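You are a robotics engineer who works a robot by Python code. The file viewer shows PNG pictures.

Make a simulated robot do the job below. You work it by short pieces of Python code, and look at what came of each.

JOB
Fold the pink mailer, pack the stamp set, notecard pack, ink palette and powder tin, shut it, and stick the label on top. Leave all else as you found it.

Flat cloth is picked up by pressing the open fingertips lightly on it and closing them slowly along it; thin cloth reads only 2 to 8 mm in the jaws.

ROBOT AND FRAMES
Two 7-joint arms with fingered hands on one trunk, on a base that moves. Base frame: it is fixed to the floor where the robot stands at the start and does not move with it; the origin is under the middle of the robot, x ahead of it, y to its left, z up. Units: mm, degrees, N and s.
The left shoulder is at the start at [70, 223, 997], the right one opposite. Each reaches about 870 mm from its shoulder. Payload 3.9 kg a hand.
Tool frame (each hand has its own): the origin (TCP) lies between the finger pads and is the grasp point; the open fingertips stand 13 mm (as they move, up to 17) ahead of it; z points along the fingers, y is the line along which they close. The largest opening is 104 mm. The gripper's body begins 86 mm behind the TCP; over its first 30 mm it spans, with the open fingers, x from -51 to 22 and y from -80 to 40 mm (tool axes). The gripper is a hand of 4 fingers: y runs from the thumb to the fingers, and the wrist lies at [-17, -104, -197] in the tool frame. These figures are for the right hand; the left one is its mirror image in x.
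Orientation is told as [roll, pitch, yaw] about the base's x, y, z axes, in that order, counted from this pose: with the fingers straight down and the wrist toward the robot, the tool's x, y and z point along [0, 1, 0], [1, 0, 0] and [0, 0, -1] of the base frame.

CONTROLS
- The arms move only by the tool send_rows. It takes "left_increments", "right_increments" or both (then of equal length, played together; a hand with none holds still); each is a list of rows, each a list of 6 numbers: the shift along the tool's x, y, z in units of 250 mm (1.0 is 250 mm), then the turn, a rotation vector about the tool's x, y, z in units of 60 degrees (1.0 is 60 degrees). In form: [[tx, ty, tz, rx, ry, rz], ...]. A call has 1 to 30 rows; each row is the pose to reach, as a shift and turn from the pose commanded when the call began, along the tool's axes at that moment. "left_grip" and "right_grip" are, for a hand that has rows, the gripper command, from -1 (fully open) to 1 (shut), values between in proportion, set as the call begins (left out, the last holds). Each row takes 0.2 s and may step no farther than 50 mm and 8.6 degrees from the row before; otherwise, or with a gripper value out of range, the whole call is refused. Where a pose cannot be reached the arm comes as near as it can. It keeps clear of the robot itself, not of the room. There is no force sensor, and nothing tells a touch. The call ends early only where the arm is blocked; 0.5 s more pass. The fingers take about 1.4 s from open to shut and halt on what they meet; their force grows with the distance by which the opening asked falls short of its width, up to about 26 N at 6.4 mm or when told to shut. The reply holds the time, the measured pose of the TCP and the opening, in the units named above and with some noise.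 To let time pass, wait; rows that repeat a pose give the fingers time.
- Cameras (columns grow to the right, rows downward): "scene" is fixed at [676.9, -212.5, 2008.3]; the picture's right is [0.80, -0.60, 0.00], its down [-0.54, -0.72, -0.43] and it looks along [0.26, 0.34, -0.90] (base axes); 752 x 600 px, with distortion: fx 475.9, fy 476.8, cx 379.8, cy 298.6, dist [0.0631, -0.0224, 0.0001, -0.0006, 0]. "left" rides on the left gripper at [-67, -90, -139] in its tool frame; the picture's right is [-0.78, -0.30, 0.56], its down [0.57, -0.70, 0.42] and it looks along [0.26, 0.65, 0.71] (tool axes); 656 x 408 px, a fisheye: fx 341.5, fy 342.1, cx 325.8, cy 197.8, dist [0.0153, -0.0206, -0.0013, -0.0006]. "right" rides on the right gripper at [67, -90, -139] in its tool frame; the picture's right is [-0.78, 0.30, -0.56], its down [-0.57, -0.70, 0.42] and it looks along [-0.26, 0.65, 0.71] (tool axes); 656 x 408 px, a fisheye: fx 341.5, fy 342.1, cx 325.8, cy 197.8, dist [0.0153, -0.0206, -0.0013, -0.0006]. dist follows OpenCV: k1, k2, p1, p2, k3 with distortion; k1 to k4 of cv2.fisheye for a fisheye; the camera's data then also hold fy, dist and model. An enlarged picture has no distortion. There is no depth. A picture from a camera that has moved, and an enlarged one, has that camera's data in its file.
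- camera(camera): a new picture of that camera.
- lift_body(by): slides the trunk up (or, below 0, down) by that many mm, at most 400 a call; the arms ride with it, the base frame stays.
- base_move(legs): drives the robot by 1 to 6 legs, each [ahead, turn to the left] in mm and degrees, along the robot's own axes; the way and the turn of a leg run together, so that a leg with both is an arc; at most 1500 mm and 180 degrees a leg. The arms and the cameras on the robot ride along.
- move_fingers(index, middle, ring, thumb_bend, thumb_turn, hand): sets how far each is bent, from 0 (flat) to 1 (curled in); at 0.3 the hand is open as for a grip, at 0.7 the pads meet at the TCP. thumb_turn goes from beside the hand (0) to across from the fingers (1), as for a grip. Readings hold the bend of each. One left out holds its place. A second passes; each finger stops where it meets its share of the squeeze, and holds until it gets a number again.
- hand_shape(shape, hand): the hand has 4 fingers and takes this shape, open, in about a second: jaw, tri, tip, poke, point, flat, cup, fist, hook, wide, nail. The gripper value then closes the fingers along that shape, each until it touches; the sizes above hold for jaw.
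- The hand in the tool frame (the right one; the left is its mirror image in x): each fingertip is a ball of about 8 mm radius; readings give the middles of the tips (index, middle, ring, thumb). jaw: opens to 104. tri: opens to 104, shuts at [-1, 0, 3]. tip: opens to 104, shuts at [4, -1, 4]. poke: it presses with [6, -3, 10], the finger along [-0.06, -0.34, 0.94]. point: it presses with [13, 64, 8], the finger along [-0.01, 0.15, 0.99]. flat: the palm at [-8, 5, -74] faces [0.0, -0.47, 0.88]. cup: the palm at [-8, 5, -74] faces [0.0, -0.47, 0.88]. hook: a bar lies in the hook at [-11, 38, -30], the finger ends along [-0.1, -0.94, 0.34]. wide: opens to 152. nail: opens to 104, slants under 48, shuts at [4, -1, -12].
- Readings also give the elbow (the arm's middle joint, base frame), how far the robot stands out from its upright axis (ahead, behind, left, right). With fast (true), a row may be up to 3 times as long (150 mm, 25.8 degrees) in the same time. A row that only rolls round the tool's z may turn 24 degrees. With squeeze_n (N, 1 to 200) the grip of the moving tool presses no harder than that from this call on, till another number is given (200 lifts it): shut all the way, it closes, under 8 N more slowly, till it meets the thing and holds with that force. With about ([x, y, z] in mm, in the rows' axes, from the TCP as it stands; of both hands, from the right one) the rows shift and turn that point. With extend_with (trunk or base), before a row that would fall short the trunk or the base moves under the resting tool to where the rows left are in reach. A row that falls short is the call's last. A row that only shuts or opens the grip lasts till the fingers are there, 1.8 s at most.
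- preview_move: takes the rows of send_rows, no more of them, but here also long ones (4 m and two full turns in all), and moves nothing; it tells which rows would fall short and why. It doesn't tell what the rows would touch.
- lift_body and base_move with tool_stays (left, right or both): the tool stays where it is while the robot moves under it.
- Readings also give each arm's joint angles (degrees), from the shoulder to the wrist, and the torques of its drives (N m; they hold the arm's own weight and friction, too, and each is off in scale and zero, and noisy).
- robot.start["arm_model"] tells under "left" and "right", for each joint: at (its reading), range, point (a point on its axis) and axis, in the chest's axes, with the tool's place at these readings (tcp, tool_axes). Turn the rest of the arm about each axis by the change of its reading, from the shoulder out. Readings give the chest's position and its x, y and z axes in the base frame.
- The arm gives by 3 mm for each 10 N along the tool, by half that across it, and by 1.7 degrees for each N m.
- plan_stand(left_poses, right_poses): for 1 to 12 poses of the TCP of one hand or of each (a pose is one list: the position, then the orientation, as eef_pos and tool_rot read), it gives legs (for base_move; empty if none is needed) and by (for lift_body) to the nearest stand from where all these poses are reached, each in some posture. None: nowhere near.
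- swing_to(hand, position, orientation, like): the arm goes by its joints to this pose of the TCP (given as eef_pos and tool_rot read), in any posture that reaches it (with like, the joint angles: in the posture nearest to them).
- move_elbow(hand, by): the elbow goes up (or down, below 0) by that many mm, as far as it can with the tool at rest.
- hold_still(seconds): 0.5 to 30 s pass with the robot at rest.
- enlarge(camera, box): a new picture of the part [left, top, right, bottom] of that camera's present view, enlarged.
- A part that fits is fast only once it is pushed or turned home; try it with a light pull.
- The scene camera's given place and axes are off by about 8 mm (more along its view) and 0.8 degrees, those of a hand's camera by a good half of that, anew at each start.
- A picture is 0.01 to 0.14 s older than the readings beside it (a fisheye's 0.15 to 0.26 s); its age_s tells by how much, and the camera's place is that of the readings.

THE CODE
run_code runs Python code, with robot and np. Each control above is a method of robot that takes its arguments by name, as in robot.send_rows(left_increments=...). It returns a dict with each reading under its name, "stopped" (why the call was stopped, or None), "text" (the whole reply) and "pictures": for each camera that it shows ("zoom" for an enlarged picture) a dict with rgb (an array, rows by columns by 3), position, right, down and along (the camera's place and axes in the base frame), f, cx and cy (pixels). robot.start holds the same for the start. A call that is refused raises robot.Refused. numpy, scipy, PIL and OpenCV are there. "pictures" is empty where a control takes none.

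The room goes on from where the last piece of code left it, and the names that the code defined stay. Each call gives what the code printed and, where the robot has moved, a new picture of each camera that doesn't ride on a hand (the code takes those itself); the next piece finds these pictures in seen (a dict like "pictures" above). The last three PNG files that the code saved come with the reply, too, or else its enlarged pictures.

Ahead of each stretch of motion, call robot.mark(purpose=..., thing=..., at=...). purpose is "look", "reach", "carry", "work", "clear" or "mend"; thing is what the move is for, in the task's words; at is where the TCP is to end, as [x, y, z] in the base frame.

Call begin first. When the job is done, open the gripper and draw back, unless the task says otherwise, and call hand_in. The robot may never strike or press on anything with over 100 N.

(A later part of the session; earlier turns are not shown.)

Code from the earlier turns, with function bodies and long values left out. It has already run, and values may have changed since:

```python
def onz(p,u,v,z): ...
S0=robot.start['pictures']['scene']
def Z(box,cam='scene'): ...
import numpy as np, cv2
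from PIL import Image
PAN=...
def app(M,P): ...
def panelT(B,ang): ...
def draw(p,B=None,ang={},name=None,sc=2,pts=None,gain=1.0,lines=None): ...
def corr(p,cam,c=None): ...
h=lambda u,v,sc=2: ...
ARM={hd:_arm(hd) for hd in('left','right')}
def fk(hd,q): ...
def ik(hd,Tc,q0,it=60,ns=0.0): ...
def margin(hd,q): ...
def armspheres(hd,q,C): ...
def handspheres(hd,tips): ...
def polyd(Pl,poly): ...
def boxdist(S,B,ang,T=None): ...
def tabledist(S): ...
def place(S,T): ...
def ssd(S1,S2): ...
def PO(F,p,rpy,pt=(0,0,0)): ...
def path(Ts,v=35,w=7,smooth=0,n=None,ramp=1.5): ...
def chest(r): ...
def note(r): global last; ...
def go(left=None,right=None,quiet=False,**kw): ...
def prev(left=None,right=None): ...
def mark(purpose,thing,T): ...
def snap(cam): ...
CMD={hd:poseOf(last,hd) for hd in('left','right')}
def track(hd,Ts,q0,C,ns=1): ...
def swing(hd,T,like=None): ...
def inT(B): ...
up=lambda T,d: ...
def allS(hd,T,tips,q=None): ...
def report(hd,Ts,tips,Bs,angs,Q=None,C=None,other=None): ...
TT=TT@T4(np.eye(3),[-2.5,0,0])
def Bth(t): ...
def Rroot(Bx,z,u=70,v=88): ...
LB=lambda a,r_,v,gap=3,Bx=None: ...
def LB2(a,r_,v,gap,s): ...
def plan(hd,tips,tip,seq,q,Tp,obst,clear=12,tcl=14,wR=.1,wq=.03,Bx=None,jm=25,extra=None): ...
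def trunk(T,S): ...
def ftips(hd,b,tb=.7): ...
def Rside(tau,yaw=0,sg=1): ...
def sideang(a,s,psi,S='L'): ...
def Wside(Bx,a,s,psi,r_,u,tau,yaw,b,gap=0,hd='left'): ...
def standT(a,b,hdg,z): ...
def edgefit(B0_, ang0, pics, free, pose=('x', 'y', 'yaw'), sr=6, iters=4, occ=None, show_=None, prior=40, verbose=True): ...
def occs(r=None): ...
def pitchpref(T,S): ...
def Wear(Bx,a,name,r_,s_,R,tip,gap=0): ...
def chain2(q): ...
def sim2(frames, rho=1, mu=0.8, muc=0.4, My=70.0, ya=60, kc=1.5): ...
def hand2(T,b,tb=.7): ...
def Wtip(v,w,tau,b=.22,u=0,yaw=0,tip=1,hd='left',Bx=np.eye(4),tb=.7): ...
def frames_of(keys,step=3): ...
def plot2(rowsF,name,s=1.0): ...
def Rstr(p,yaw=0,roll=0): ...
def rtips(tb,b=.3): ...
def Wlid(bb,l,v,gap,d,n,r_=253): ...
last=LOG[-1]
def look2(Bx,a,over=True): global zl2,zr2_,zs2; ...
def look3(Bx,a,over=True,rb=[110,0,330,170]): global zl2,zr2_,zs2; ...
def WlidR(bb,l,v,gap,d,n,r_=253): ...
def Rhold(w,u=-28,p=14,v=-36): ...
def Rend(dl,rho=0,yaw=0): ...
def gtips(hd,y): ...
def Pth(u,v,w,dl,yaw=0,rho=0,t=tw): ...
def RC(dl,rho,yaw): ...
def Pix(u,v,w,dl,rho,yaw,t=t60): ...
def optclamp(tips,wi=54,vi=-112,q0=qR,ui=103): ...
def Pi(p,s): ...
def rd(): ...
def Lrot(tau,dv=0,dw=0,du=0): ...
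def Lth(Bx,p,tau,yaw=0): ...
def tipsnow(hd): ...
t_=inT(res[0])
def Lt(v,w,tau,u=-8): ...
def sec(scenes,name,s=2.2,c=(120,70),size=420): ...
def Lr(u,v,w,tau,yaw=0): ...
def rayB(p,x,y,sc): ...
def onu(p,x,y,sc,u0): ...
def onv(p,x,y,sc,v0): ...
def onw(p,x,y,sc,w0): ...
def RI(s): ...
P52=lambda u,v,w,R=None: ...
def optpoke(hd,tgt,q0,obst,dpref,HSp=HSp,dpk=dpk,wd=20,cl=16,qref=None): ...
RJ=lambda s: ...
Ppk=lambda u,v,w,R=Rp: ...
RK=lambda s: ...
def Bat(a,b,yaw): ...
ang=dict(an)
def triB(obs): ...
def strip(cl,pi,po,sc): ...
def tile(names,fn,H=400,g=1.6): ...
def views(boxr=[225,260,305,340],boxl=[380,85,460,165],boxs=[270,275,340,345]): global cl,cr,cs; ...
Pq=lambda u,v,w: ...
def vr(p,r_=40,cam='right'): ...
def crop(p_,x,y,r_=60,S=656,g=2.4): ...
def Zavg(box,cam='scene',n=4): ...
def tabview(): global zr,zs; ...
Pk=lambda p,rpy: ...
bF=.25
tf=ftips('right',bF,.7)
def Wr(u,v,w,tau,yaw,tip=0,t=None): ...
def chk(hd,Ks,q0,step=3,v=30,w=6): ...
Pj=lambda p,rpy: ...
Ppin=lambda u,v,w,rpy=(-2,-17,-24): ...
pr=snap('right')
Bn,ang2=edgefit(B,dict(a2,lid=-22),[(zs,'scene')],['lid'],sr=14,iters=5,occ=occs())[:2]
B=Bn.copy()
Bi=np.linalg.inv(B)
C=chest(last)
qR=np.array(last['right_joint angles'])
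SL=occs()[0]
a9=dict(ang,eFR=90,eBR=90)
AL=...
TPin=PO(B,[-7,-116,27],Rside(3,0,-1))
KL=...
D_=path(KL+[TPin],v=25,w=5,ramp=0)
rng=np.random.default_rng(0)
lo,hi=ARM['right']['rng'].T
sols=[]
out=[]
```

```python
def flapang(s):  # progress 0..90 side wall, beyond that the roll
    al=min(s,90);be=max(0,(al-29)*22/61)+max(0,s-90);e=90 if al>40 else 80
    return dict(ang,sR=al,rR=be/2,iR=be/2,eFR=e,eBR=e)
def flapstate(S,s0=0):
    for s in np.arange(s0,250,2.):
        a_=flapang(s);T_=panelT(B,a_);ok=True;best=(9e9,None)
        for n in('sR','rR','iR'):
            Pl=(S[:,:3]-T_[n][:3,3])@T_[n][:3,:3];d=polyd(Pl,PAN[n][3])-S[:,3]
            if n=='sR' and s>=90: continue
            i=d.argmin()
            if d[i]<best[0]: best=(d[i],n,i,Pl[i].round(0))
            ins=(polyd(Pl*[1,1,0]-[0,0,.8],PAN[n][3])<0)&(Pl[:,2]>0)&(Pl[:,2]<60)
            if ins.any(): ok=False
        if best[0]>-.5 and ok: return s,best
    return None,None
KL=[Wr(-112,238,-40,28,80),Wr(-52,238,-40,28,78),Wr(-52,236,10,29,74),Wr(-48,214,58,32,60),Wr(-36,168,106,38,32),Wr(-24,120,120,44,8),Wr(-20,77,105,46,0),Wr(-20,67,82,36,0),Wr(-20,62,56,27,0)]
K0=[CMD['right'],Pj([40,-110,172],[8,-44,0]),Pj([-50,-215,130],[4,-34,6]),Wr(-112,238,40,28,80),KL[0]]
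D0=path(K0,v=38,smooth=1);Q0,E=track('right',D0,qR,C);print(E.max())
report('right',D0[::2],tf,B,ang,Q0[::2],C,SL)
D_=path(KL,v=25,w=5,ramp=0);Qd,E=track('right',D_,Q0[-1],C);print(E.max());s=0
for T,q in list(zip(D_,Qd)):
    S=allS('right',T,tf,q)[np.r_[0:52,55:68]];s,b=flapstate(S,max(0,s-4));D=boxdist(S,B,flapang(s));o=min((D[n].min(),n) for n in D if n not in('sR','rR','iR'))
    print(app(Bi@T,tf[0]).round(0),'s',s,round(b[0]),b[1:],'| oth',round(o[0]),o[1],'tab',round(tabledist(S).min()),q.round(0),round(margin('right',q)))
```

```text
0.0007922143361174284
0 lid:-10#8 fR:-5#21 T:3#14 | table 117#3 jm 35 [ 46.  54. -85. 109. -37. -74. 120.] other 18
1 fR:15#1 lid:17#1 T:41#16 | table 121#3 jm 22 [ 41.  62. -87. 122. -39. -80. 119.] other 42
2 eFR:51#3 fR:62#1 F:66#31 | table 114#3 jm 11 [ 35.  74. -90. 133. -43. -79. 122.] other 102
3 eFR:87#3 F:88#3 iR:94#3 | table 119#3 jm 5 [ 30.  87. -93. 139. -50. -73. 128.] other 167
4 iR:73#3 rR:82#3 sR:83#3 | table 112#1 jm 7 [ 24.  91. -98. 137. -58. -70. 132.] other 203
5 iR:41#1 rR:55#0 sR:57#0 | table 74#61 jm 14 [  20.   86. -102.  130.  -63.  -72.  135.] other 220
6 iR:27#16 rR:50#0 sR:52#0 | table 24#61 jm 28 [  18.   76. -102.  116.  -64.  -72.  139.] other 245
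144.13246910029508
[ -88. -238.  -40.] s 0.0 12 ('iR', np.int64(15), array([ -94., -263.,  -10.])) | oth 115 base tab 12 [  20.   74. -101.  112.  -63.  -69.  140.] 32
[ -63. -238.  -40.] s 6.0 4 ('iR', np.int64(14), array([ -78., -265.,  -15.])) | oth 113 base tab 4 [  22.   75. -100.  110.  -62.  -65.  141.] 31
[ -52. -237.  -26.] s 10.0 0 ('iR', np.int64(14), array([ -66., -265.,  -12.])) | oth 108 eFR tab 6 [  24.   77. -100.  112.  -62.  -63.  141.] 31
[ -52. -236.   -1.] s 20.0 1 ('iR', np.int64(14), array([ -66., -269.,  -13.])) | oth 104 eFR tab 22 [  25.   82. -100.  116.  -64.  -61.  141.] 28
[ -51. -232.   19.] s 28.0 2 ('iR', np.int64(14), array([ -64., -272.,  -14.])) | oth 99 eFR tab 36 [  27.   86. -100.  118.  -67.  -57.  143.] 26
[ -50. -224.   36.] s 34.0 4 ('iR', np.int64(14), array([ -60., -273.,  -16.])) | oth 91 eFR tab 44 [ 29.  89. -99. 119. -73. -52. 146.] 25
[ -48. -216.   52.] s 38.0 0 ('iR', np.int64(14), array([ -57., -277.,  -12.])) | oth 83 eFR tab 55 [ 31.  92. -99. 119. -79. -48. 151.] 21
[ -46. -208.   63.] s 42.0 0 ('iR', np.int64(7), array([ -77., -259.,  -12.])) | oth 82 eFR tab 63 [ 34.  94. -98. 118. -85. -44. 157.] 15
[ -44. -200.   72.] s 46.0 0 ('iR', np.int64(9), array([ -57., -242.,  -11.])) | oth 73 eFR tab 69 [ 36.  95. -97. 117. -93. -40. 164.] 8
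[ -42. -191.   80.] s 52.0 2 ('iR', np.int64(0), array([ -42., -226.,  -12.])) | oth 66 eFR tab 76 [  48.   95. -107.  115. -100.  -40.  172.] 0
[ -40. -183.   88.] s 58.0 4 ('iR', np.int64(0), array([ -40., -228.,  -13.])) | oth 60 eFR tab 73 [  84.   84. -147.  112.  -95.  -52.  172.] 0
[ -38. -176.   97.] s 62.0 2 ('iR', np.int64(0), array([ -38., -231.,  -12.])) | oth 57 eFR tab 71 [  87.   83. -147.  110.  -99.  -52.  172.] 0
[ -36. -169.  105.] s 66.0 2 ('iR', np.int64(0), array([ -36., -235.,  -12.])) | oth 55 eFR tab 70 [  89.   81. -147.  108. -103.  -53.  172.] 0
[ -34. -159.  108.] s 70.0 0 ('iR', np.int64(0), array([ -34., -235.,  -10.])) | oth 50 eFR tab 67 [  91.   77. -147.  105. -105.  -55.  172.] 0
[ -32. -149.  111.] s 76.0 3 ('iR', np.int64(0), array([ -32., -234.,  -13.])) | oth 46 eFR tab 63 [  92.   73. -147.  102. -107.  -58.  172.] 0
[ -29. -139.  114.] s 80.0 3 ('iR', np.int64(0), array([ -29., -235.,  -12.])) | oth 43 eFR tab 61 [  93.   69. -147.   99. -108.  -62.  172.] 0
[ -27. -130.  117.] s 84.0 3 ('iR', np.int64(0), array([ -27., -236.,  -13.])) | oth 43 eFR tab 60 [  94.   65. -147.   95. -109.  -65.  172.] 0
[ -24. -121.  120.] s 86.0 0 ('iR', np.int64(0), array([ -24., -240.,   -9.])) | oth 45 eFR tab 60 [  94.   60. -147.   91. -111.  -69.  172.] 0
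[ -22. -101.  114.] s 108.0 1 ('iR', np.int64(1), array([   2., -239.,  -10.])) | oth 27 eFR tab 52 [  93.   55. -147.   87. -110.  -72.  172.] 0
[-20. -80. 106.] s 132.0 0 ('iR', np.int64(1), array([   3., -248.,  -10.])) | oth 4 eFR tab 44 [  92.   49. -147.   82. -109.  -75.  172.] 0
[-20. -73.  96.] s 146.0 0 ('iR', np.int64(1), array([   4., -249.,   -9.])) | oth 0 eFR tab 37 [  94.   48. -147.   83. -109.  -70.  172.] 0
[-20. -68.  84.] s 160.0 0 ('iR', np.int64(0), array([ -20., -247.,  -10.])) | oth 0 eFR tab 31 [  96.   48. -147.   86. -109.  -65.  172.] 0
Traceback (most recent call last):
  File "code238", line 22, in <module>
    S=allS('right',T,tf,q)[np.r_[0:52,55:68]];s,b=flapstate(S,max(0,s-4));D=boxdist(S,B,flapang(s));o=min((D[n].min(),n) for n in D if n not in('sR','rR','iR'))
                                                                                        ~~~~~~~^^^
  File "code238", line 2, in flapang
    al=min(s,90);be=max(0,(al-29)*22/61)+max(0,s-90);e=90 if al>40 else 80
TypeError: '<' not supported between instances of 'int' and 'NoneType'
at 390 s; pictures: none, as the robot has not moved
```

```python
KL=[Wr(-112,228,-42,28,82),Wr(-52,228,-42,28,80),Wr(-52,228,8,29,74),Wr(-48,210,58,32,56),Wr(-36,168,106,38,28),Wr(-24,120,120,44,6),Wr(-20,77,105,46,0),Wr(-20,67,82,36,0),Wr(-20,62,56,27,0)]
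D_=path(KL+[TPin],v=25,w=5,ramp=0);sols=[]
for i in range(200):
    q,e=ik('right',np.linalg.inv(C)@KL[0],rng.uniform(lo*.7,hi*.7),it=80)
    if e<.1 and margin('right',q)>6 and all(np.abs(q-s).max()>12 for s in sols): sols.append(q)
out=[]
for q in sols:
    Qd,E=track('right',D_,q,C,ns=1)
    if E.max()>.5: continue
    tb=min(tabledist(allS('right',T,tf,q_))[4:].min() for T,q_ in zip(D_,Qd))
    out.append((min(margin('right',q_) for q_ in Qd),tb,np.abs(np.diff(Qd,axis=0)).max(),q,Qd))
for m,tb,st,q,Qd in sorted(out,key=lambda x:x[3][1]): print(round(m),round(tb),round(st),q.round(0),'->',Qd[len(Qd)//2].round(0),Qd[-1].round(0),'elbow',app(np.linalg.inv(TT)@C,fk('right',q)[1][3]).round(0))
```

```text
5 21 6 [-60. -16.  -9. 128.  51. -19. -67.] -> [-17.  23.  11. 119.  94. -66. -66.] [ 15.  32. -21. 108.  66. -78. -46.] elbow [-628. -143.  229.]
14 21 12 [-57. -13.  -7. 110. -68.  16.  54.] -> [-16.  48. -10. 100. -50.  46.  81.] [ 31.  55. -46.  87. -82.  55. 116.] elbow [-628. -159.  221.]
9 21 9 [-59.  -8. -14. 127.  37. -11. -49.] -> [-18.  36.   6. 119. 103. -55. -68.] [ 18.  42. -29. 109.  73. -70. -43.] elbow [-642. -178.  227.]
14 21 8 [-57.  -5. -14. 112. -45.   7.  35.] -> [-12.  66. -27. 105. -20.  35.  61.] [ 49.  65. -75.  90. -61.  40. 109.] elbow [-641. -192.  221.]
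10 21 21 [-58.  -4. -17. 124.  22.  -6. -32.] -> [ 12.  88. -62. 116.  32.  32.  21.] [  76.   66. -114.   95.  -24.   25.   86.] elbow [-646. -195.  225.]
14 21 8 [-57.  -3. -16. 114. -31.   4.  22.] -> [ -9.  73. -34. 108.  -5.  32.  49.] [ 58.  66. -87.  91. -50.  35. 104.] elbow [-644. -201.  222.]
13 21 10 [-57.  -3. -18. 121.   3.  -2. -13.] -> [  6.  85. -55. 115.  26.  31.  26.] [  73.   66. -109.   94.  -29.   27.   90.] elbow [-647. -203.  224.]
14 21 9 [-57.  -2. -18. 118. -11.   0.   2.] -> [ -1.  81. -46. 112.  15.  31.  34.] [  68.   67. -102.   93.  -37.   29.   96.] elbow [-646. -205.  223.]
6 21 8 [ -52.   24.  -10.  127.  144.   11. -127.] -> [-12.  70. -13. 115. 147. -32. -92.] [ 41.  64. -60. 110.  93. -44. -39.] elbow [-644. -340.  233.]
22 21 7 [ -48.   33.  -21.  110. -104.  -20.  127.] -> [-16.  38.  -3.  98. -63.  54.  87.] [ 24.  48. -34.  87. -92.  63. 116.] elbow [-621. -382.  232.]
7 21 19 [-23.  65. -48. 131. 123.  54. -77.] -> [ 13.  88. -63. 116.  32.  32.  21.] [  76.   66. -114.   95.  -23.   25.   86.] elbow [-489. -507.  276.]
6 21 11 [  31.   70. -105.  131.  132.   82.  -58.] -> [  53.   91. -108.  119.   53.   39.    5.] [  93.   61. -136.  102.   16.   19.   56.] elbow [-312. -511.  308.]
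6 21 16 [-10.  70. -62. 132. 125.  63. -71.] -> [ 17.  89. -67. 117.  36.  33.  18.] [  78.   66. -116.   96.  -20.   24.   84.] elbow [-440. -520.  286.]
6 21 13 [ 15.  73. -88. 131. 129.  75. -63.] -> [ 35.  91. -87. 119.  46.  36.  11.] [  86.   64. -127.   99.   -3.   21.   71.] elbow [-364. -522.  300.]
at 390 s; pictures: none, as the robot has not moved
```

```python
best=max(out,key=lambda x:x[0]);qK0=best[3];Qd=best[4];print(qK0.round(0))
Tret=Pj([-20,-170,165],[6,-38,2]);qret=track('right',path([CMD['right'],Pj([50,-95,172],[8,-45,0]),Tret]),qR,C)[0][-1]
Tpre=Wr(-125,228,10,28,82);qpre=ik('right',np.linalg.inv(C)@Tpre,qK0,ns=1)[0];print(qret.round(0),qpre.round(0))
Qs=[qret+(qpre-qret)*t for t in np.linspace(0,1,9)];Ts=[C@fk('right',q)[0] for q in Qs]
report('right',Ts,tf,B,ang,Qs,C,SL)
for T,q in zip(Ts,Qs): print((Bi@T)[:3,3].round(0),'elbow',app(np.linalg.inv(TT)@C,fk('right',q)[1][3]).round(0))
s=0
for T,q in list(zip(D_,Qd))[:-8]:
    S=allS('right',T,tf,q)[np.r_[0:52,55:68]];s,b=flapstate(S,max(0,s-4))
    if s is None: break
    D=boxdist(S,B,flapang(s));o=min((D[n].min(),n) for n in D if n not in('sR','rR','iR'))
    print(app(Bi@T,tf[0]).round(0),'s',s,round(b[0]),b[1],b[2],b[3],'| oth',round(o[0]),o[1],'tab',round(tabledist(S).min()),q.round(0),round(margin('right',q)))
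zs=Z([330,440,530,600]);Image.fromarray(zs['rgb']).save('a.png')
Image.fromarray(snap('left')['rgb']).resize((1312,816),Image.LANCZOS).save('b.png')
```

```text
[ -48.   33.  -21.  110. -104.  -20.  127.]
[ 32.  82. -91. 140. -45. -79. 122.] [-56.  31. -18. 121. -99. -17. 118.]
0 eFR:77#3 F:78#3 fR:96#1 | table 133#3 jm 4 [ 32.  82. -91. 140. -45. -79. 122.] other 143
1 F:43#3 eFR:45#3 eBR:104#1 | table 131#3 jm 6 [ 21.  75. -82. 138. -52. -71. 122.] other 119
2 F:44#3 eFR:47#3 eBR:103#2 | table 135#3 jm 9 [ 10.  69. -72. 135. -58. -63. 121.] other 84
3 F:48#3 eFR:57#3 eBR:106#2 | table 138#3 jm 11 [ -1.  63. -63. 133. -65. -55. 121.] other 66
4 F:47#3 eFR:55#3 eBR:103#2 | table 135#58 jm 13 [-12.  56. -54. 131. -72. -48. 120.] other 66
5 F:39#3 eFR:42#3 eBR:93#2 | table 125#58 jm 16 [-23.  50. -45. 128. -79. -40. 119.] other 86
6 F:35#0 eFR:37#0 sR:71#3 | table 112#2 jm 18 [-34.  44. -36. 126. -85. -32. 119.] other 110
7 F:43#0 eFR:43#0 iR:57#2 | table 91#1 jm 21 [-45.  37. -27. 123. -92. -24. 118.] other 154
8 iR:37#1 rR:49#0 sR:49#0 | table 71#61 jm 10 [-56.  31. -18. 121. -99. -17. 118.] other 222
[ -62. -183.  135.] elbow [-327. -531.  361.]
[ -83. -137.  127.] elbow [-343. -525.  320.]
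[-100. -106.  125.] elbow [-371. -515.  282.]
[-110.  -90.  123.] elbow [-409. -501.  251.]
[-115.  -90.  117.] elbow [-455. -483.  229.]
[-117. -106.  100.] elbow [-506. -461.  218.]
[-124. -138.   70.] elbow [-559. -433.  220.]
[-142. -186.   28.] elbow [-609. -401.  234.]
[-181. -249.  -21.] elbow [-654. -365.  260.]
[ -87. -228.  -42.] s 0.0 13 iR 15 [ -95. -253.  -12.] | oth 106 base tab 38 [ -44.   31.  -19.  109. -101.  -17.  124.] 22
[ -63. -228.  -42.] s 4.0 0 iR 14 [ -79. -254.  -11.] | oth 103 base tab 34 [-41.  28. -17. 107. -98. -13. 120.] 25
[ -52. -228.  -28.] s 12.0 4 iR 13 [ -81. -258.  -14.] | oth 100 eFR tab 30 [-41.  27. -14. 108. -95.  -8. 116.] 25
[ -52. -228.   -3.] s 22.0 4 iR 14 [ -66. -260.  -17.] | oth 96 eFR tab 31 [-43.  27. -11. 112. -91.  -3. 109.] 23
[ -51. -225.   16.] s 28.0 2 iR 14 [ -63. -265.  -14.] | oth 92 eFR tab 31 [-44.  25.  -8. 114. -87.   4. 104.] 22
[ -50. -220.   30.] s 32.0 0 iR 14 [ -60. -267.  -12.] | oth 87 eFR tab 31 [-43.  26.  -6. 115. -83.  10.  99.] 23
[ -49. -215.   43.] s 38.0 5 iR 14 [ -57. -270.  -17.] | oth 82 eFR tab 34 [-42.  27.  -4. 115. -80.  16.  98.] 24
[ -48. -210.   57.] s 42.0 6 iR 14 [ -54. -275.  -18.] | oth 84 eFR tab 41 [-41.  29.  -2. 115. -77.  21.  96.] 25
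[ -46. -202.   66.] s 44.0 1 iR 9 [ -58. -240.  -12.] | oth 76 eFR tab 44 [-38.  30.  -1. 114. -75.  26.  95.] 28
[ -43. -194.   74.] s 48.0 0 iR 0 [ -43. -225.   -9.] | oth 68 eFR tab 47 [-35.  32.  -0. 112. -72.  31.  93.] 31
[ -41. -187.   83.] s 54.0 1 iR 0 [ -41. -226.  -11.] | oth 62 eFR tab 51 [-32.  33.   0. 110. -70.  36.  92.] 34
[ -39. -180.   91.] s 60.0 3 iR 0 [ -39. -228.  -13.] | oth 58 eFR tab 54 [-28.  35.   0. 108. -68.  40.  91.] 36
[ -37. -173.   99.] s 64.0 3 iR 0 [ -37. -231.  -13.] | oth 55 eFR tab 58 [-25.  36.  -0. 105. -66.  45.  90.] 39
[ -36. -166.  107.] s 68.0 3 iR 0 [ -36. -235.  -13.] | oth 54 eFR tab 60 [-21.  37.  -1. 102. -64.  50.  88.] 42
[ -33. -155.  110.] s 72.0 1 iR 0 [ -33. -235.  -10.] | oth 48 eFR tab 57 [-16.  38.  -3.  98. -63.  54.  87.] 46
[ -30. -144.  113.] s 78.0 3 iR 0 [ -30. -234.  -13.] | oth 44 eFR tab 54 [-12.  38.  -5.  94. -61.  58.  85.] 50
[ -28. -134.  116.] s 82.0 2 iR 0 [ -28. -236.  -12.] | oth 43 eFR tab 51 [ -7.  38.  -7.  90. -60.  63.  84.] 52
[ -25. -124.  119.] s 86.0 2 iR 0 [ -25. -238.  -12.] | oth 44 eFR tab 48 [ -2.  37.  -9.  85. -59.  67.  82.] 48
[ -23. -107.  115.] s 100.0 0 iR 1 [   1. -239.  -10.] | oth 33 eFR tab 39 [  3.  36. -12.  81. -58.  70.  80.] 45
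[-21. -85. 108.] s 128.0 0 iR 1 [   3. -245.  -10.] | oth 10 eFR tab 28 [  7.  34. -15.  76. -58.  72.  78.] 43
[-20. -74.  98.] s 144.0 1 iR 1 [   4. -249.  -10.] | oth 1 eFR tab 31 [  9.  34. -17.  75. -60.  71.  79.] 44
at 390 s; pictures: a.png, b.png
```

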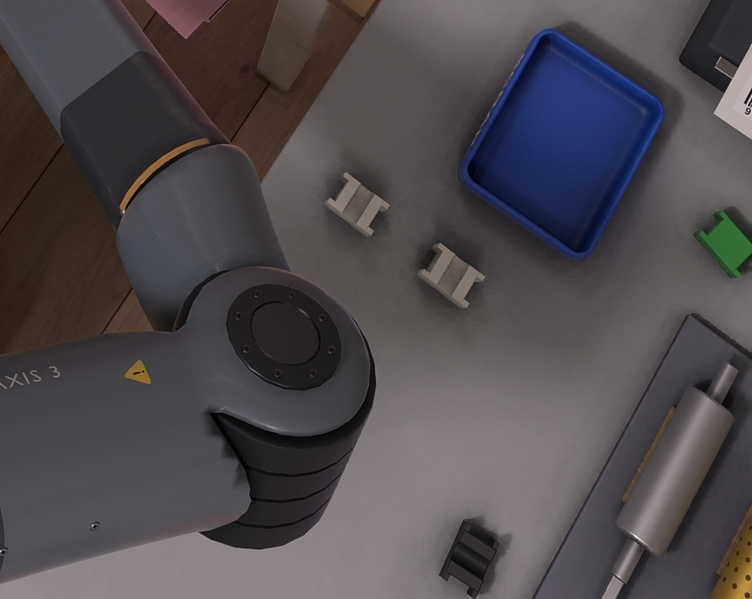

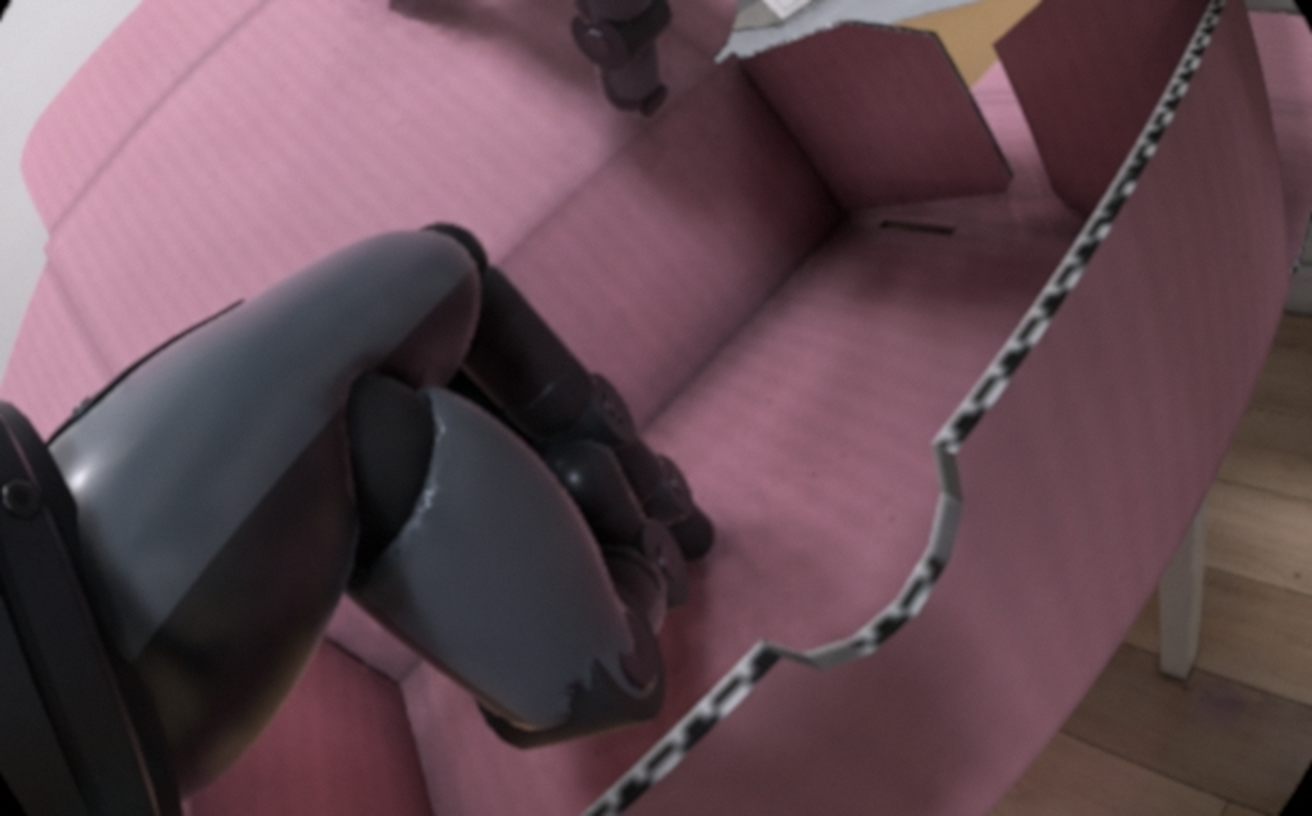

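```python
q=corr(zs,'scene');TTi=np.linalg.inv(TT)
def tz(q,x,y,z,sc=1): return app(TTi,np.array(onz(q,*h(x,y,sc),800+z)))
cl_=[tz(q,357,205,12),tz(q,451,275,12),tz(q,470,560,12),tz(q,725,245,12)];tr_=[tz(q,x,y,28) for x,y in((545,28),(668,112),(582,260),(458,178))]
print(np.round(cl_),np.round(tr_))
OB=np.array([[*p_,30] for p_ in cl_]+[[*(tr_[0]*(1-s)*(1-t)+tr_[1]*s*(1-t)+tr_[2]*s*t+tr_[3]*(1-s)*t)-[0,0,10],14] for s in np.linspace(0,1,6) for t in np.linspace(0,1,6)])
OB[:,:3]=app(TT,OB[:,:3])
print([round(ssd(allS('right',T,tf,q_),OB)) for T,q_ in zip(D_,Qd)])
tile(['zr5','R2','R3'],'a.png',H=420,g=1.2);tile(['p1','p2'],'b.png',H=420,g=1.2);tile(['p4','p5'],'c.png',H=420,g=1.2)
```

```text
[[ -94. -443.   12.]
 [ -93. -510.   12.]
 [-212. -599.   12.]
 [  19. -636.   12.]] [[  60. -480.   28.]
 [  62. -568.   28.]
 [ -42. -568.   28.]
 [ -47. -483.   28.]]
[104, 97, 93, 93, 95, 96, 97, 97, 94, 89, 86, 70, 56, 42, 27, 15, 10, 13, 15, 17, 26, 35, 45, 53, 67, 83, 100, 117, 131]
at 390 s; pictures: a.png, b.png, c.png
```

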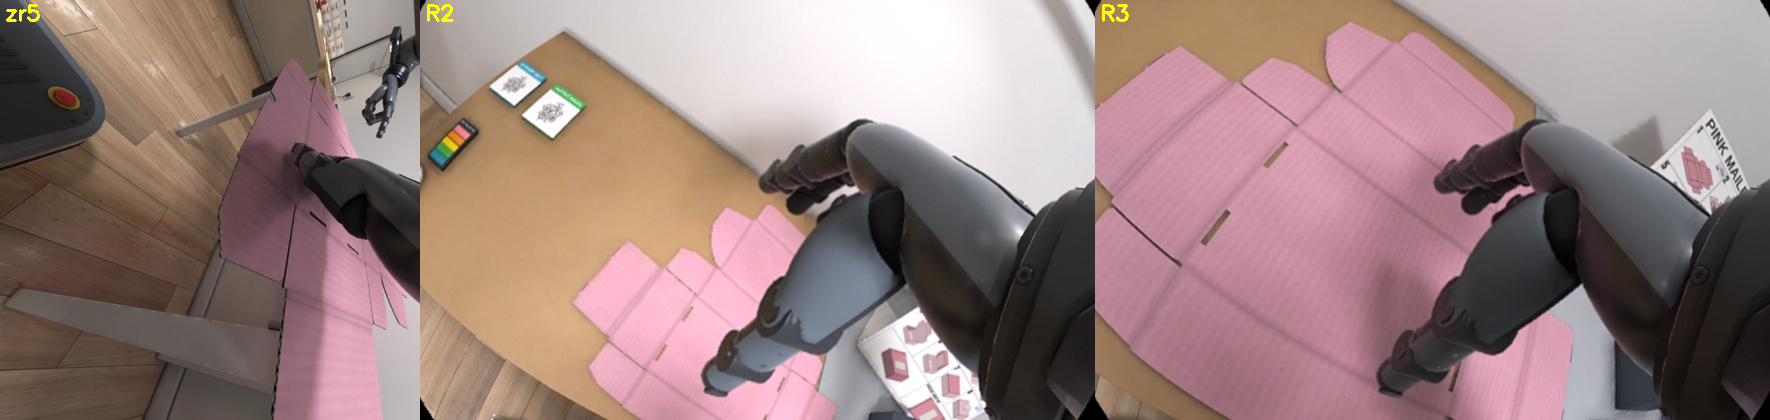

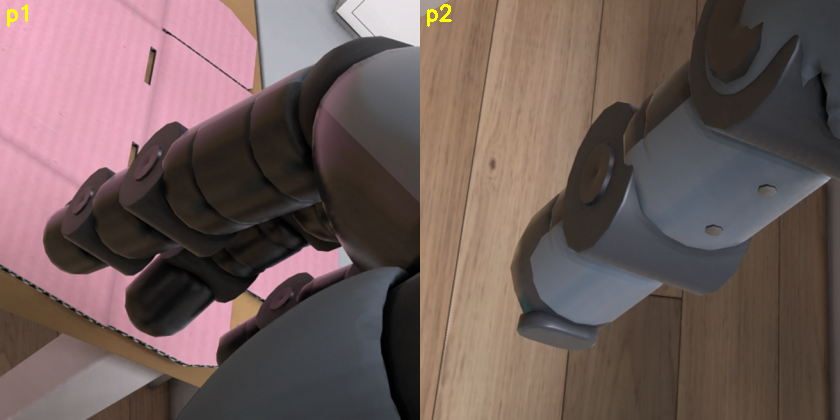

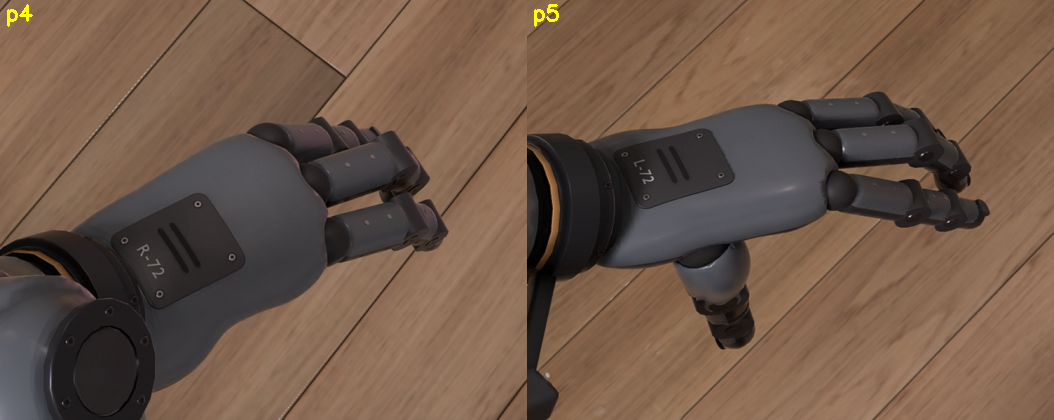

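```python
print(S0.keys())
st=robot.start['pictures'];print(st.keys())
tile([st[k_] for k_ in st if k_!='scene'],'a.png',H=500,g=1.2) if len(st)>1 else None
p_=corr(st['scene'],'scene');draw(p_,None,name='b.png',sc=1.6,gain=1.3,pts=app(TT,[[a_,b_,0] for a_ in(-300,-400,-500,-600) for b_ in(-388,-500)]))
KL=[Wr(-112,228,-42,28,82),Wr(-52,228,-42,28,80),Wr(-52,228,8,28,74),Wr(-48,210,58,28,56),Wr(-36,168,106,30,28),Wr(-24,118,121,35,6),Wr(-20,72,105,41,0),Wr(-20,66,82,35,0),Wr(-20,62,56,27,0)]
D_=path(KL+[TPin],v=25,w=5,ramp=0);Qd,E=track('right',D_,qK0,C,ns=1);print(E.max(),min(margin('right',q_) for q_ in Qd))
print([round(ssd(allS('right',T,tf,q_),OB)) for T,q_ in zip(D_,Qd)]);print([round(tabledist(allS('right',T,tf,q_)).min()) for T,q_ in zip(D_,Qd)])
for T in KL[4:]: print(app(Bi@T,tf).round(0).tolist())
```

```text
dict_keys(['position', 'right', 'down', 'along', 'f', 'cx', 'cy', 'fy', 'dist', 'model', 'age_s', 'rgb'])
dict_keys(['scene', 'right', 'left'])
0.04012404568451233 21.433303731710673
[104, 98, 93, 93, 95, 98, 100, 102, 102, 101, 100, 90, 81, 75, 64, 56, 52, 52, 55, 44, 38, 42, 49, 58, 74, 91, 108, 126, 143]
[38, 34, 32, 35, 35, 38, 45, 55, 62, 68, 75, 77, 76, 77, 74, 71, 70, 69, 68, 58, 49, 36, 24, 14, 14, 15, 16, 16, 17]
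[[-36.0, -168.0, 106.0], [-13.0, -176.0, 106.0], [7.0, -191.0, 109.0], [-55.0, -230.0, 66.0]]
[[-24.0, -118.0, 121.0], [-0.0, -117.0, 121.0], [24.0, -124.0, 124.0], [-18.0, -179.0, 76.0]]
[[-20.0, -72.0, 105.0], [4.0, -69.0, 106.0], [28.0, -73.0, 108.0], [-7.0, -127.0, 54.0]]
[[-20.0, -66.0, 82.0], [4.0, -63.0, 82.0], [28.0, -67.0, 85.0], [-7.0, -126.0, 37.0]]
[[-20.0, -62.0, 56.0], [4.0, -59.0, 56.0], [28.0, -62.0, 59.0], [-7.0, -128.0, 20.0]]
at 390 s; pictures: a.png, b.png
```

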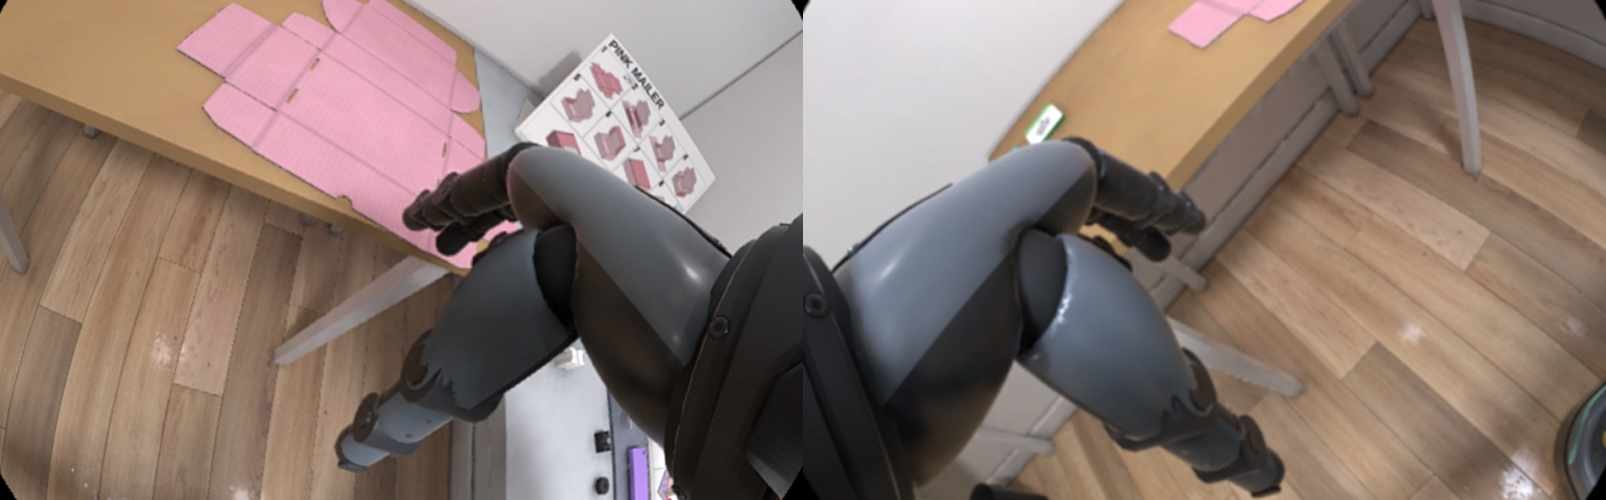

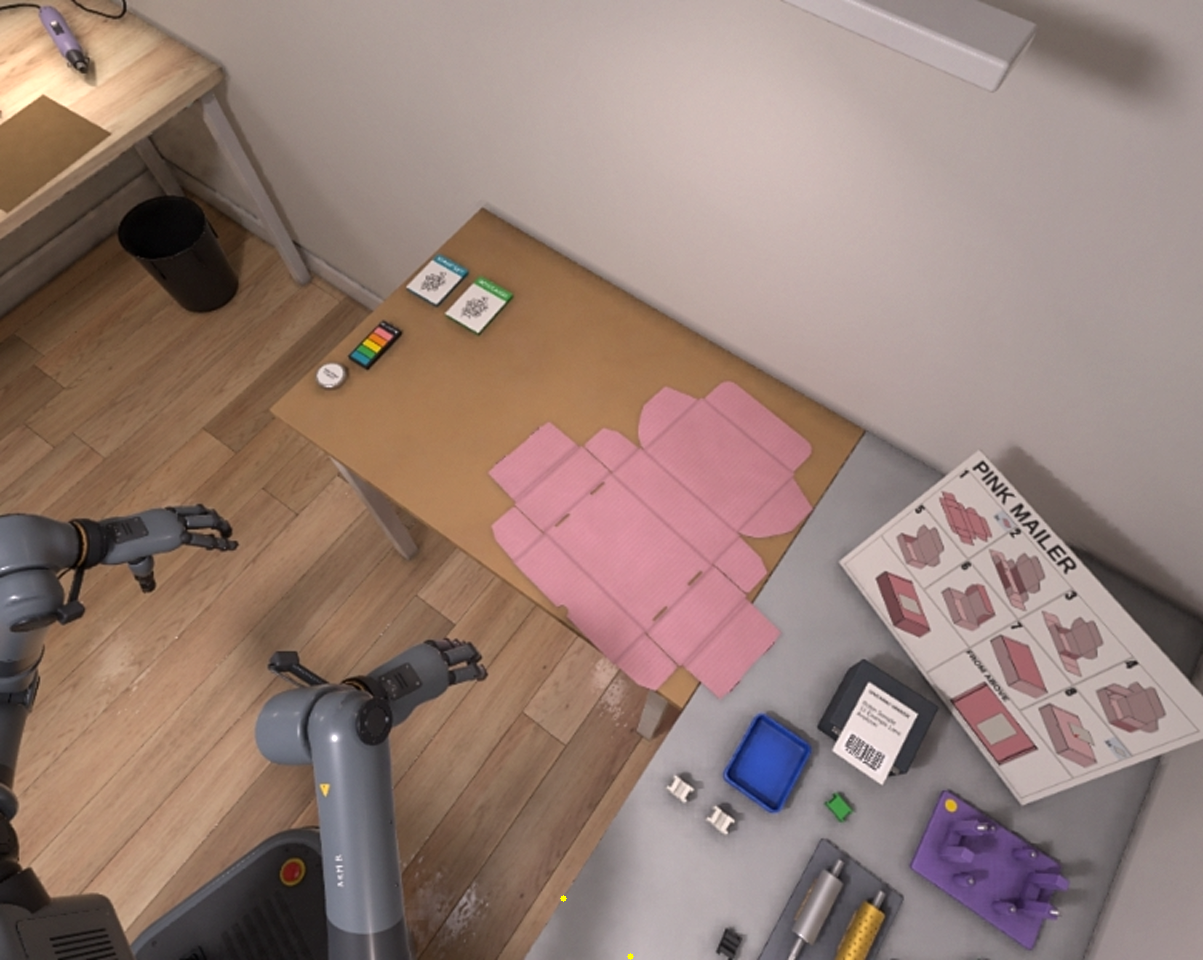

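```python
Tret=Pj([0,-205,172],[6,-38,2]);Pret=path([CMD['right'],Pj([60,-100,174],[8,-45,0]),Tret],v=38,smooth=.8)
qret=track('right',Pret,qR,C)[0][-1]
Tpre=Wr(-122,228,-25,28,82);qpre=ik('right',np.linalg.inv(C)@Tpre,qK0,ns=1)[0];print(qret.round(0),qpre.round(0))
Qs=[qret+(qpre-qret)*t for t in np.linspace(0,1,13)];Ts=[C@fk('right',q)[0] for q in Qs]
def clear(hd,Ts,tips,Q,Bx=None,a=None,other=None):
    Bx=B if Bx is None else Bx;a=ang if a is None else a;o=[9e9]*4;nm=None;T_=panelT(Bx,a)
    for i,(T,q) in enumerate(zip(Ts,Q)):
        S=np.vstack([place(handspheres(hd,tips),T),armspheres(hd,q,C)[3:]]);D=boxdist(S,Bx,a,T_);d,n=min((D[n].min(),n) for n in D)
        if d<o[0]: o[0]=d;nm=(n,i,int(D[n].argmin()))
        o[1]=min(o[1],tabledist(S).min());o[2]=min(o[2],ssd(S,OB))
        if other is not None: o[3]=min(o[3],ssd(S,other if not isinstance(other,list) else other[i]))
    print(hd,'box',round(o[0]),nm,'table',round(o[1]),'clutter',round(o[2]),'other',round(min(o[3],999)),'jm',round(min(margin(hd,q) for q in Q)));return o
o=clear('right',Ts,tf,Qs,other=SL)
assert o[0]>18 and o[3]>40
mark('reach','pink mailer: under the right flap',Tpre)
r=go(right=Pret,quiet=True)
r=note(robot.move_fingers(hand='right',index=bF,middle=bF,ring=bF,thumb_bend=.7))
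r=swing('right',Tpre,like=qpre)
zs=Z([260,230,460,450])
Bn,ang2=edgefit(B,ang,[(zs,'scene')],['lid'],sr=14,iters=5,occ=occs())[:2]
print(inT(Bn))
draw(corr(zs,'scene'),Bn,ang2,name='a.png',sc=1.4,gain=1.3)
pr=snap('right');draw(corr(pr,'right'),Bn,ang2,name='b.png',sc=1.6,gain=1.3)
```

```text
[ 32.  91. -89. 140. -45. -71. 129.] [ -51.   33.  -20.  114. -103.  -20.  125.]
right box 8 ('eFR', 9, 0) table 52 clutter 113 other 90 jm 4
Traceback (most recent call last):
  File "code243", line 14, in <module>
    assert o[0]>18 and o[3]>40
           ^^^^^^^^^^^^^^^^^^^
AssertionError
at 390 s; pictures: none, as the robot has not moved
```

```python
Tret=Pj([-25,-190,172],[6,-38,2]);Pret=path([CMD['right'],Pj([60,-100,174],[8,-45,0]),Tret],v=38,smooth=.8)
qret=track('right',Pret,qR,C)[0][-1]
Tpre=Wr(-128,230,5,28,82);qpre=ik('right',np.linalg.inv(C)@Tpre,qK0,ns=1)[0];print(qret.round(0),qpre.round(0))
Qs=[qret+(qpre-qret)*t for t in np.linspace(0,1,17)];Ts=[C@fk('right',q)[0] for q in Qs]
o=clear('right',Ts,tf,Qs,other=SL)
assert o[0]>25 and o[3]>40
t_=prev(right=Pret);assert 'every row' in t_
mark('reach','pink mailer: under the right flap',Tpre)
r=go(right=Pret,quiet=True)
r=note(robot.move_fingers(hand='right',index=bF,middle=bF,ring=bF,thumb_bend=.7))
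r=swing('right',Tpre,like=qpre)
zs=Z([260,230,460,450])
Bn,ang2=edgefit(B,ang,[(zs,'scene')],['lid'],sr=14,iters=5,occ=occs())[:2]
print(inT(Bn))
draw(corr(zs,'scene'),Bn,ang2,name='a.png',sc=1.4,gain=1.3)
pr=snap('right');draw(corr(pr,'right'),Bn,ang2,name='b.png',sc=1.6,gain=1.3)
```

```text
[ 30.  88. -90. 143. -47. -76. 125.] [ -56.   32.  -18.  120. -100.  -18.  120.]
right box 25 ('F', 13, 0) table 66 clutter 111 other 75 jm 1
Traceback (most recent call last):
  File "code244", line 6, in <module>
    assert o[0]>25 and o[3]>40
           ^^^^^^^^^^^^^^^^^^^
AssertionError
at 390 s; pictures: none, as the robot has not moved
```

```python
res=[]
for pr_ in ([20,-190,190],[10,-240,185],[0,-170,200],[20,-150,190],[-10,-260,170]):
    Tr=Pj(pr_,[6,-38,2]);qr_=track('right',path([CMD['right'],Pj([70,-95,176],[8,-45,0]),Tr],v=38,smooth=.8),qR,C)[0][-1]
    for pp in ([-128,230,10],[-135,240,25]):
        Tp_=Wr(*pp,28,82);qp_=ik('right',np.linalg.inv(C)@Tp_,qK0,ns=1)[0]
        Qs=[qr_+(qp_-qr_)*t for t in np.linspace(0,1,17)];Ts=[C@fk('right',q)[0] for q in Qs]
        print(pr_,pp,end=' ');clear('right',Ts,tf,Qs,other=SL)
```

```text
[20, -190, 190] [-128, 230, 10] right box 27 ('F', 13, 0) table 69 clutter 111 other 79 jm 4
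[20, -190, 190] [-135, 240, 25] right box 40 ('F', 10, 3) table 70 clutter 106 other 82 jm 4
[10, -240, 185] [-128, 230, 10] right box 22 ('F', 13, 0) table 69 clutter 111 other 78 jm 4
[10, -240, 185] [-135, 240, 25] right box 34 ('F', 12, 0) table 70 clutter 106 other 81 jm 4
[0, -170, 200] [-128, 230, 10] right box 33 ('F', 11, 3) table 69 clutter 111 other 77 jm 0
[0, -170, 200] [-135, 240, 25] right box 44 ('F', 11, 3) table 70 clutter 106 other 81 jm 0
[20, -150, 190] [-128, 230, 10] right box 24 ('F', 11, 3) table 69 clutter 111 other 73 jm 5
[20, -150, 190] [-135, 240, 25] right box 34 ('F', 10, 3) table 70 clutter 106 other 77 jm 5
[-10, -260, 170] [-128, 230, 10] right box 22 ('F', 12, 0) table 69 clutter 111 other 72 jm 4
[-10, -260, 170] [-135, 240, 25] right box 33 ('F', 12, 0) table 70 clutter 106 other 76 jm 4
at 390 s; pictures: none, as the robot has not moved
```

```python
Tret=Pj([22,-185,182],[6,-38,2]);Pret=path([CMD['right'],Pj([70,-95,174],[8,-45,0]),Tret],v=38,smooth=.8)
Tpre=Wr(-133,238,24,28,82);qpre=ik('right',np.linalg.inv(C)@Tpre,qK0,ns=1)[0]
t_=prev(right=Pret);assert 'every row' in t_
mark('reach','pink mailer: under the right flap',Tpre)
r=go(right=Pret,quiet=True)
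r=note(robot.move_fingers(hand='right',index=bF,middle=bF,ring=bF,thumb_bend=.7))
r=swing('right',Tpre,like=qpre)
zs=Z([260,230,460,450])
Bn,ang2=edgefit(B,ang,[(zs,'scene')],['lid'],sr=14,iters=5,occ=occs())[:2]
print(inT(Bn))
draw(corr(zs,'scene'),Bn,ang2,name='a.png',sc=1.4,gain=1.3)
pr=snap('right');draw(corr(pr,'right'),Bn,ang2,name='b.png',sc=1.6,gain=1.3)
```

```text
every row is in reach
t 397.0 stopped None chest [304.5, 46.3, 1206.6]
right table [-189.5 -266.2   -4.7] [  0.1 -28.   -1.6] err(table) [-0.7  0.1  0.3] rot [ 0.   0.2 -0.1] w 59.0
   q [-58.7, 36.1, -16.8, 123.9, -97.5, -18.9, 120.1] tau [-4.34, 3.2, 2.56, 5.16, 0.1, -0.38, 0.0] 
   tips [[13.2, 64.0, 1.3], [-11.3, 68.1, 1.7], [-35.3, 66.8, -2.5], [6.1, -9.1, 3.9]] [0.26, 0.25, 0.25, 0.73, 0.98]
[202] med 0.61 {'x': (1.6, 0.6), 'y': (-0.5, 0.5), 'yaw': (-0.2, 0.2), 'lid': (-4.7, 0.3)}
(array([ 43.1, -44.3,   1.7]), array([  0.,   0., -10.]))
at 397 s; pictures: scene, a.png, b.png
```

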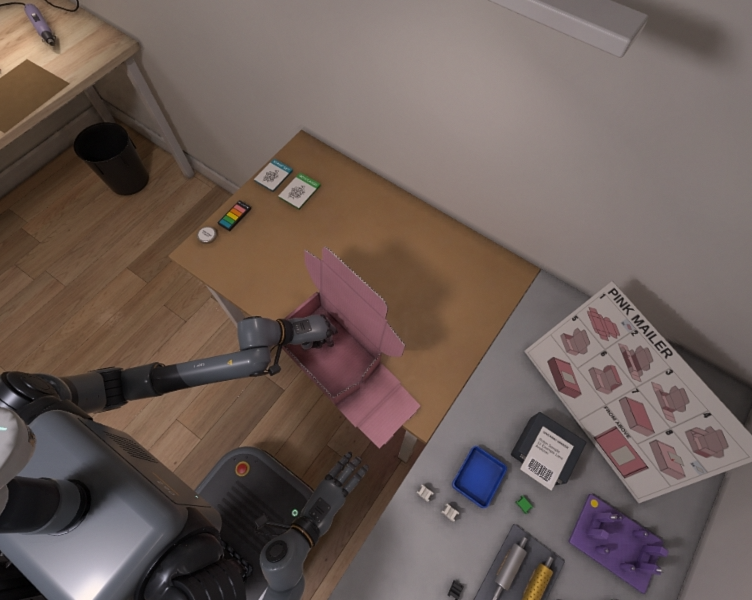

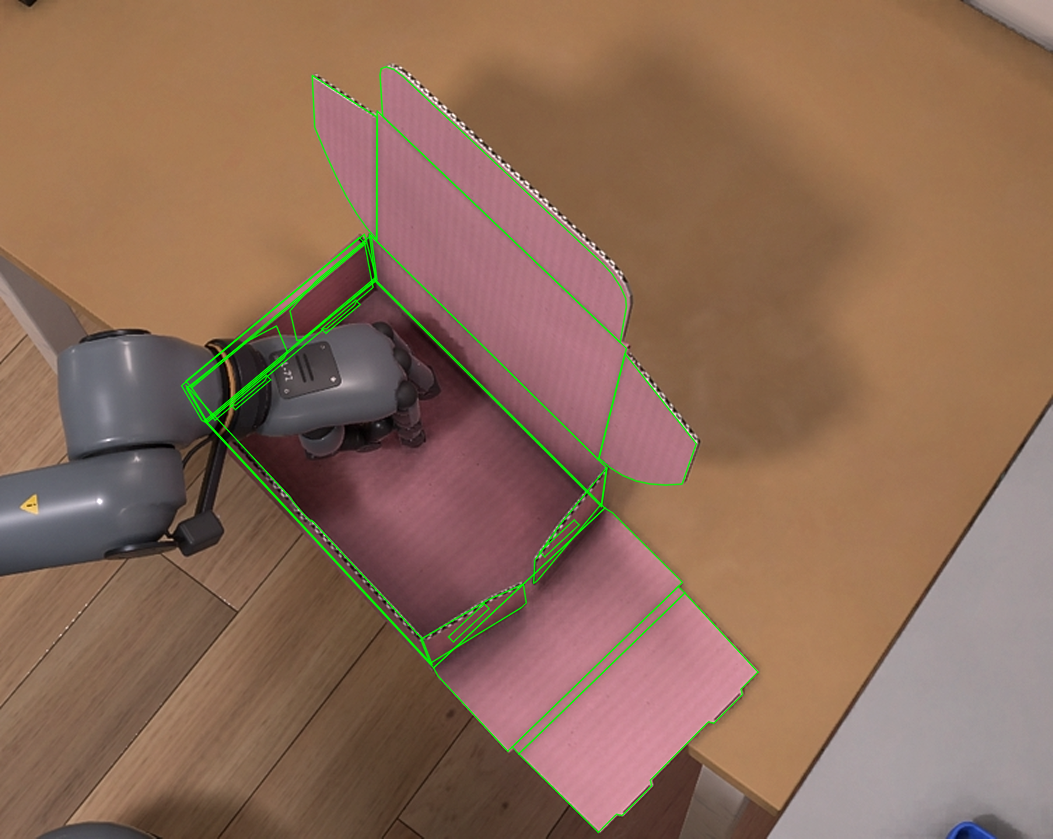

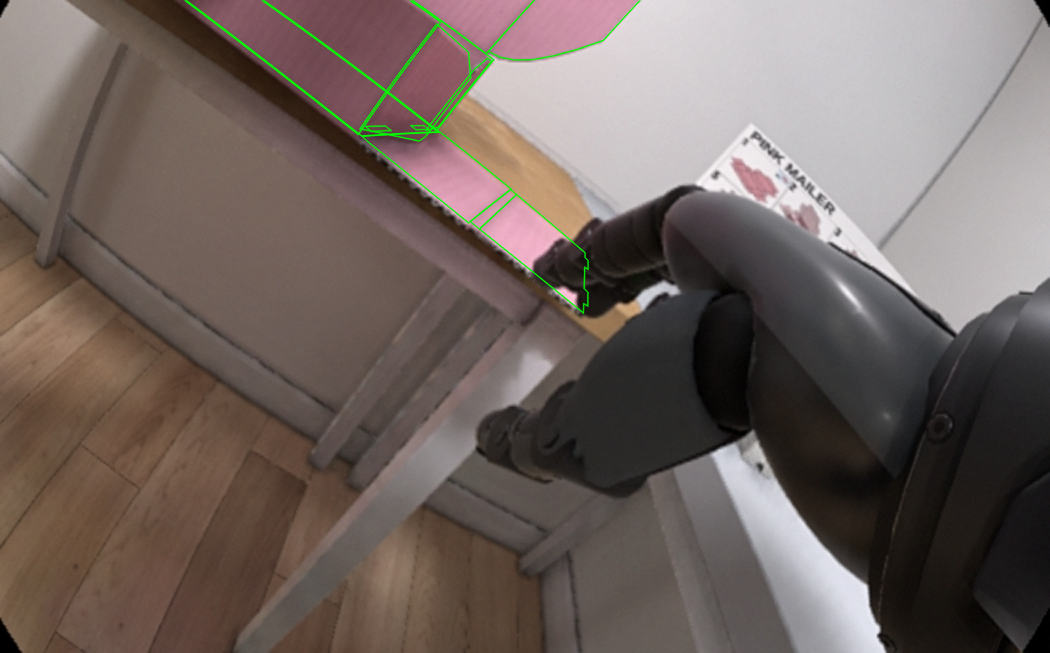

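```python
B=Bn.copy();Bi=np.linalg.inv(B);ang.update(lid=-4.7);C=chest(last);qR=np.array(last['right_joint angles'])
tf=np.array(last['right_fingertips'])
KL=[Wr(-112,228,-44,28,82),Wr(-52,228,-42,28,80),Wr(-52,228,8,28,74),Wr(-48,210,58,28,56),Wr(-36,168,106,30,28),Wr(-24,114,121,35,6)]
P1=path([CMD['right']]+KL[:2],v=28,smooth=.7,ramp=1)[:-1]+path(KL[1:],v=20,w=6,smooth=.8,ramp=1)
print(len(P1));Q,E=track('right',P1,qR,C);print(E.max())
clear('right',P1[:6],tf,Q[:6],other=SL);clear('right',P1,tf,Q,other=SL)
t_=prev(right=P1);assert 'every row' in t_
mark('work','pink mailer: right side wall up',P1[-1])
r=go(left=[up(CMD['left'],-2)],right=P1)
zs=Z([260,230,460,450])
a_=flapang(94)
Bn,ang2=edgefit(B,a_,[(zs,'scene')],['lid'],sr=10,iters=5,occ=occs())[:2]
print(inT(Bn))
draw(corr(zs,'scene'),Bn,ang2,name='a.png',sc=1.4,gain=1.3)
pr=snap('right');draw(corr(pr,'right'),Bn,ang2,name='b.png',sc=1.6,gain=1.3)
pl=snap('left');draw(corr(pl,'left'),Bn,ang2,name='c.png',sc=1.6,gain=1.3)
```

```text
20
0.040290171177684006
right box -10 ('iR', 5, 15) table 35 clutter 92 other 229 jm 9
right box -10 ('iR', 5, 15) table 34 clutter 54 other 101 jm 9
every row is in reach
t 401.4 stopped None chest [304.0, 46.3, 1207.1]
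left table [ 66.3 -36.   12.4] [ -2.3 -18.  -32.2] err(table) [ 1.7 -3.2  9.4] rot [-1.  -0.2 -0.3] w 0.0
   q [9.4, 18.6, -40.1, 103.3, 8.0, -43.7, 17.8] tau [4.19, 1.47, 1.41, 3.87, 0.0, -1.02, -0.16] 
   tips [[-7.2, 1.8, 3.5], [11.0, -3.1, -45.3], [30.1, -6.6, -54.1], [-6.5, -3.6, -40.3]] [0.7, 0.93, 0.95, 1.0, 1.0]
right table [  -3.5 -207.4   88.2] [ -0.1 -35.2  74.4] err(table) [-1.3 -0.2  1.1] rot [-0.2  0.1 -0.3] w 64.6
   q [2.9, 52.6, -20.6, 90.8, -51.8, 57.7, 85.5] tau [12.07, 9.6, 9.35, 4.06, 1.15, 0.06, 0.02] 
   tips [[12.3, 70.7, -2.1], [-11.5, 66.2, 3.1], [-35.3, 66.8, -2.5], [6.0, -9.5, 4.4]] [0.22, 0.26, 0.25, 0.73, 0.98]
[136] med 0.41 {'x': (4.2, 1.0), 'y': (-2.3, 0.6), 'yaw': (3.9, 0.2), 'lid': (-4.5, 0.3)}
(array([ 46.9, -47.3,   1.7]), array([ 0. ,  0. , -6.1]))
at 401 s; pictures: scene, a.png, b.png, c.png
```

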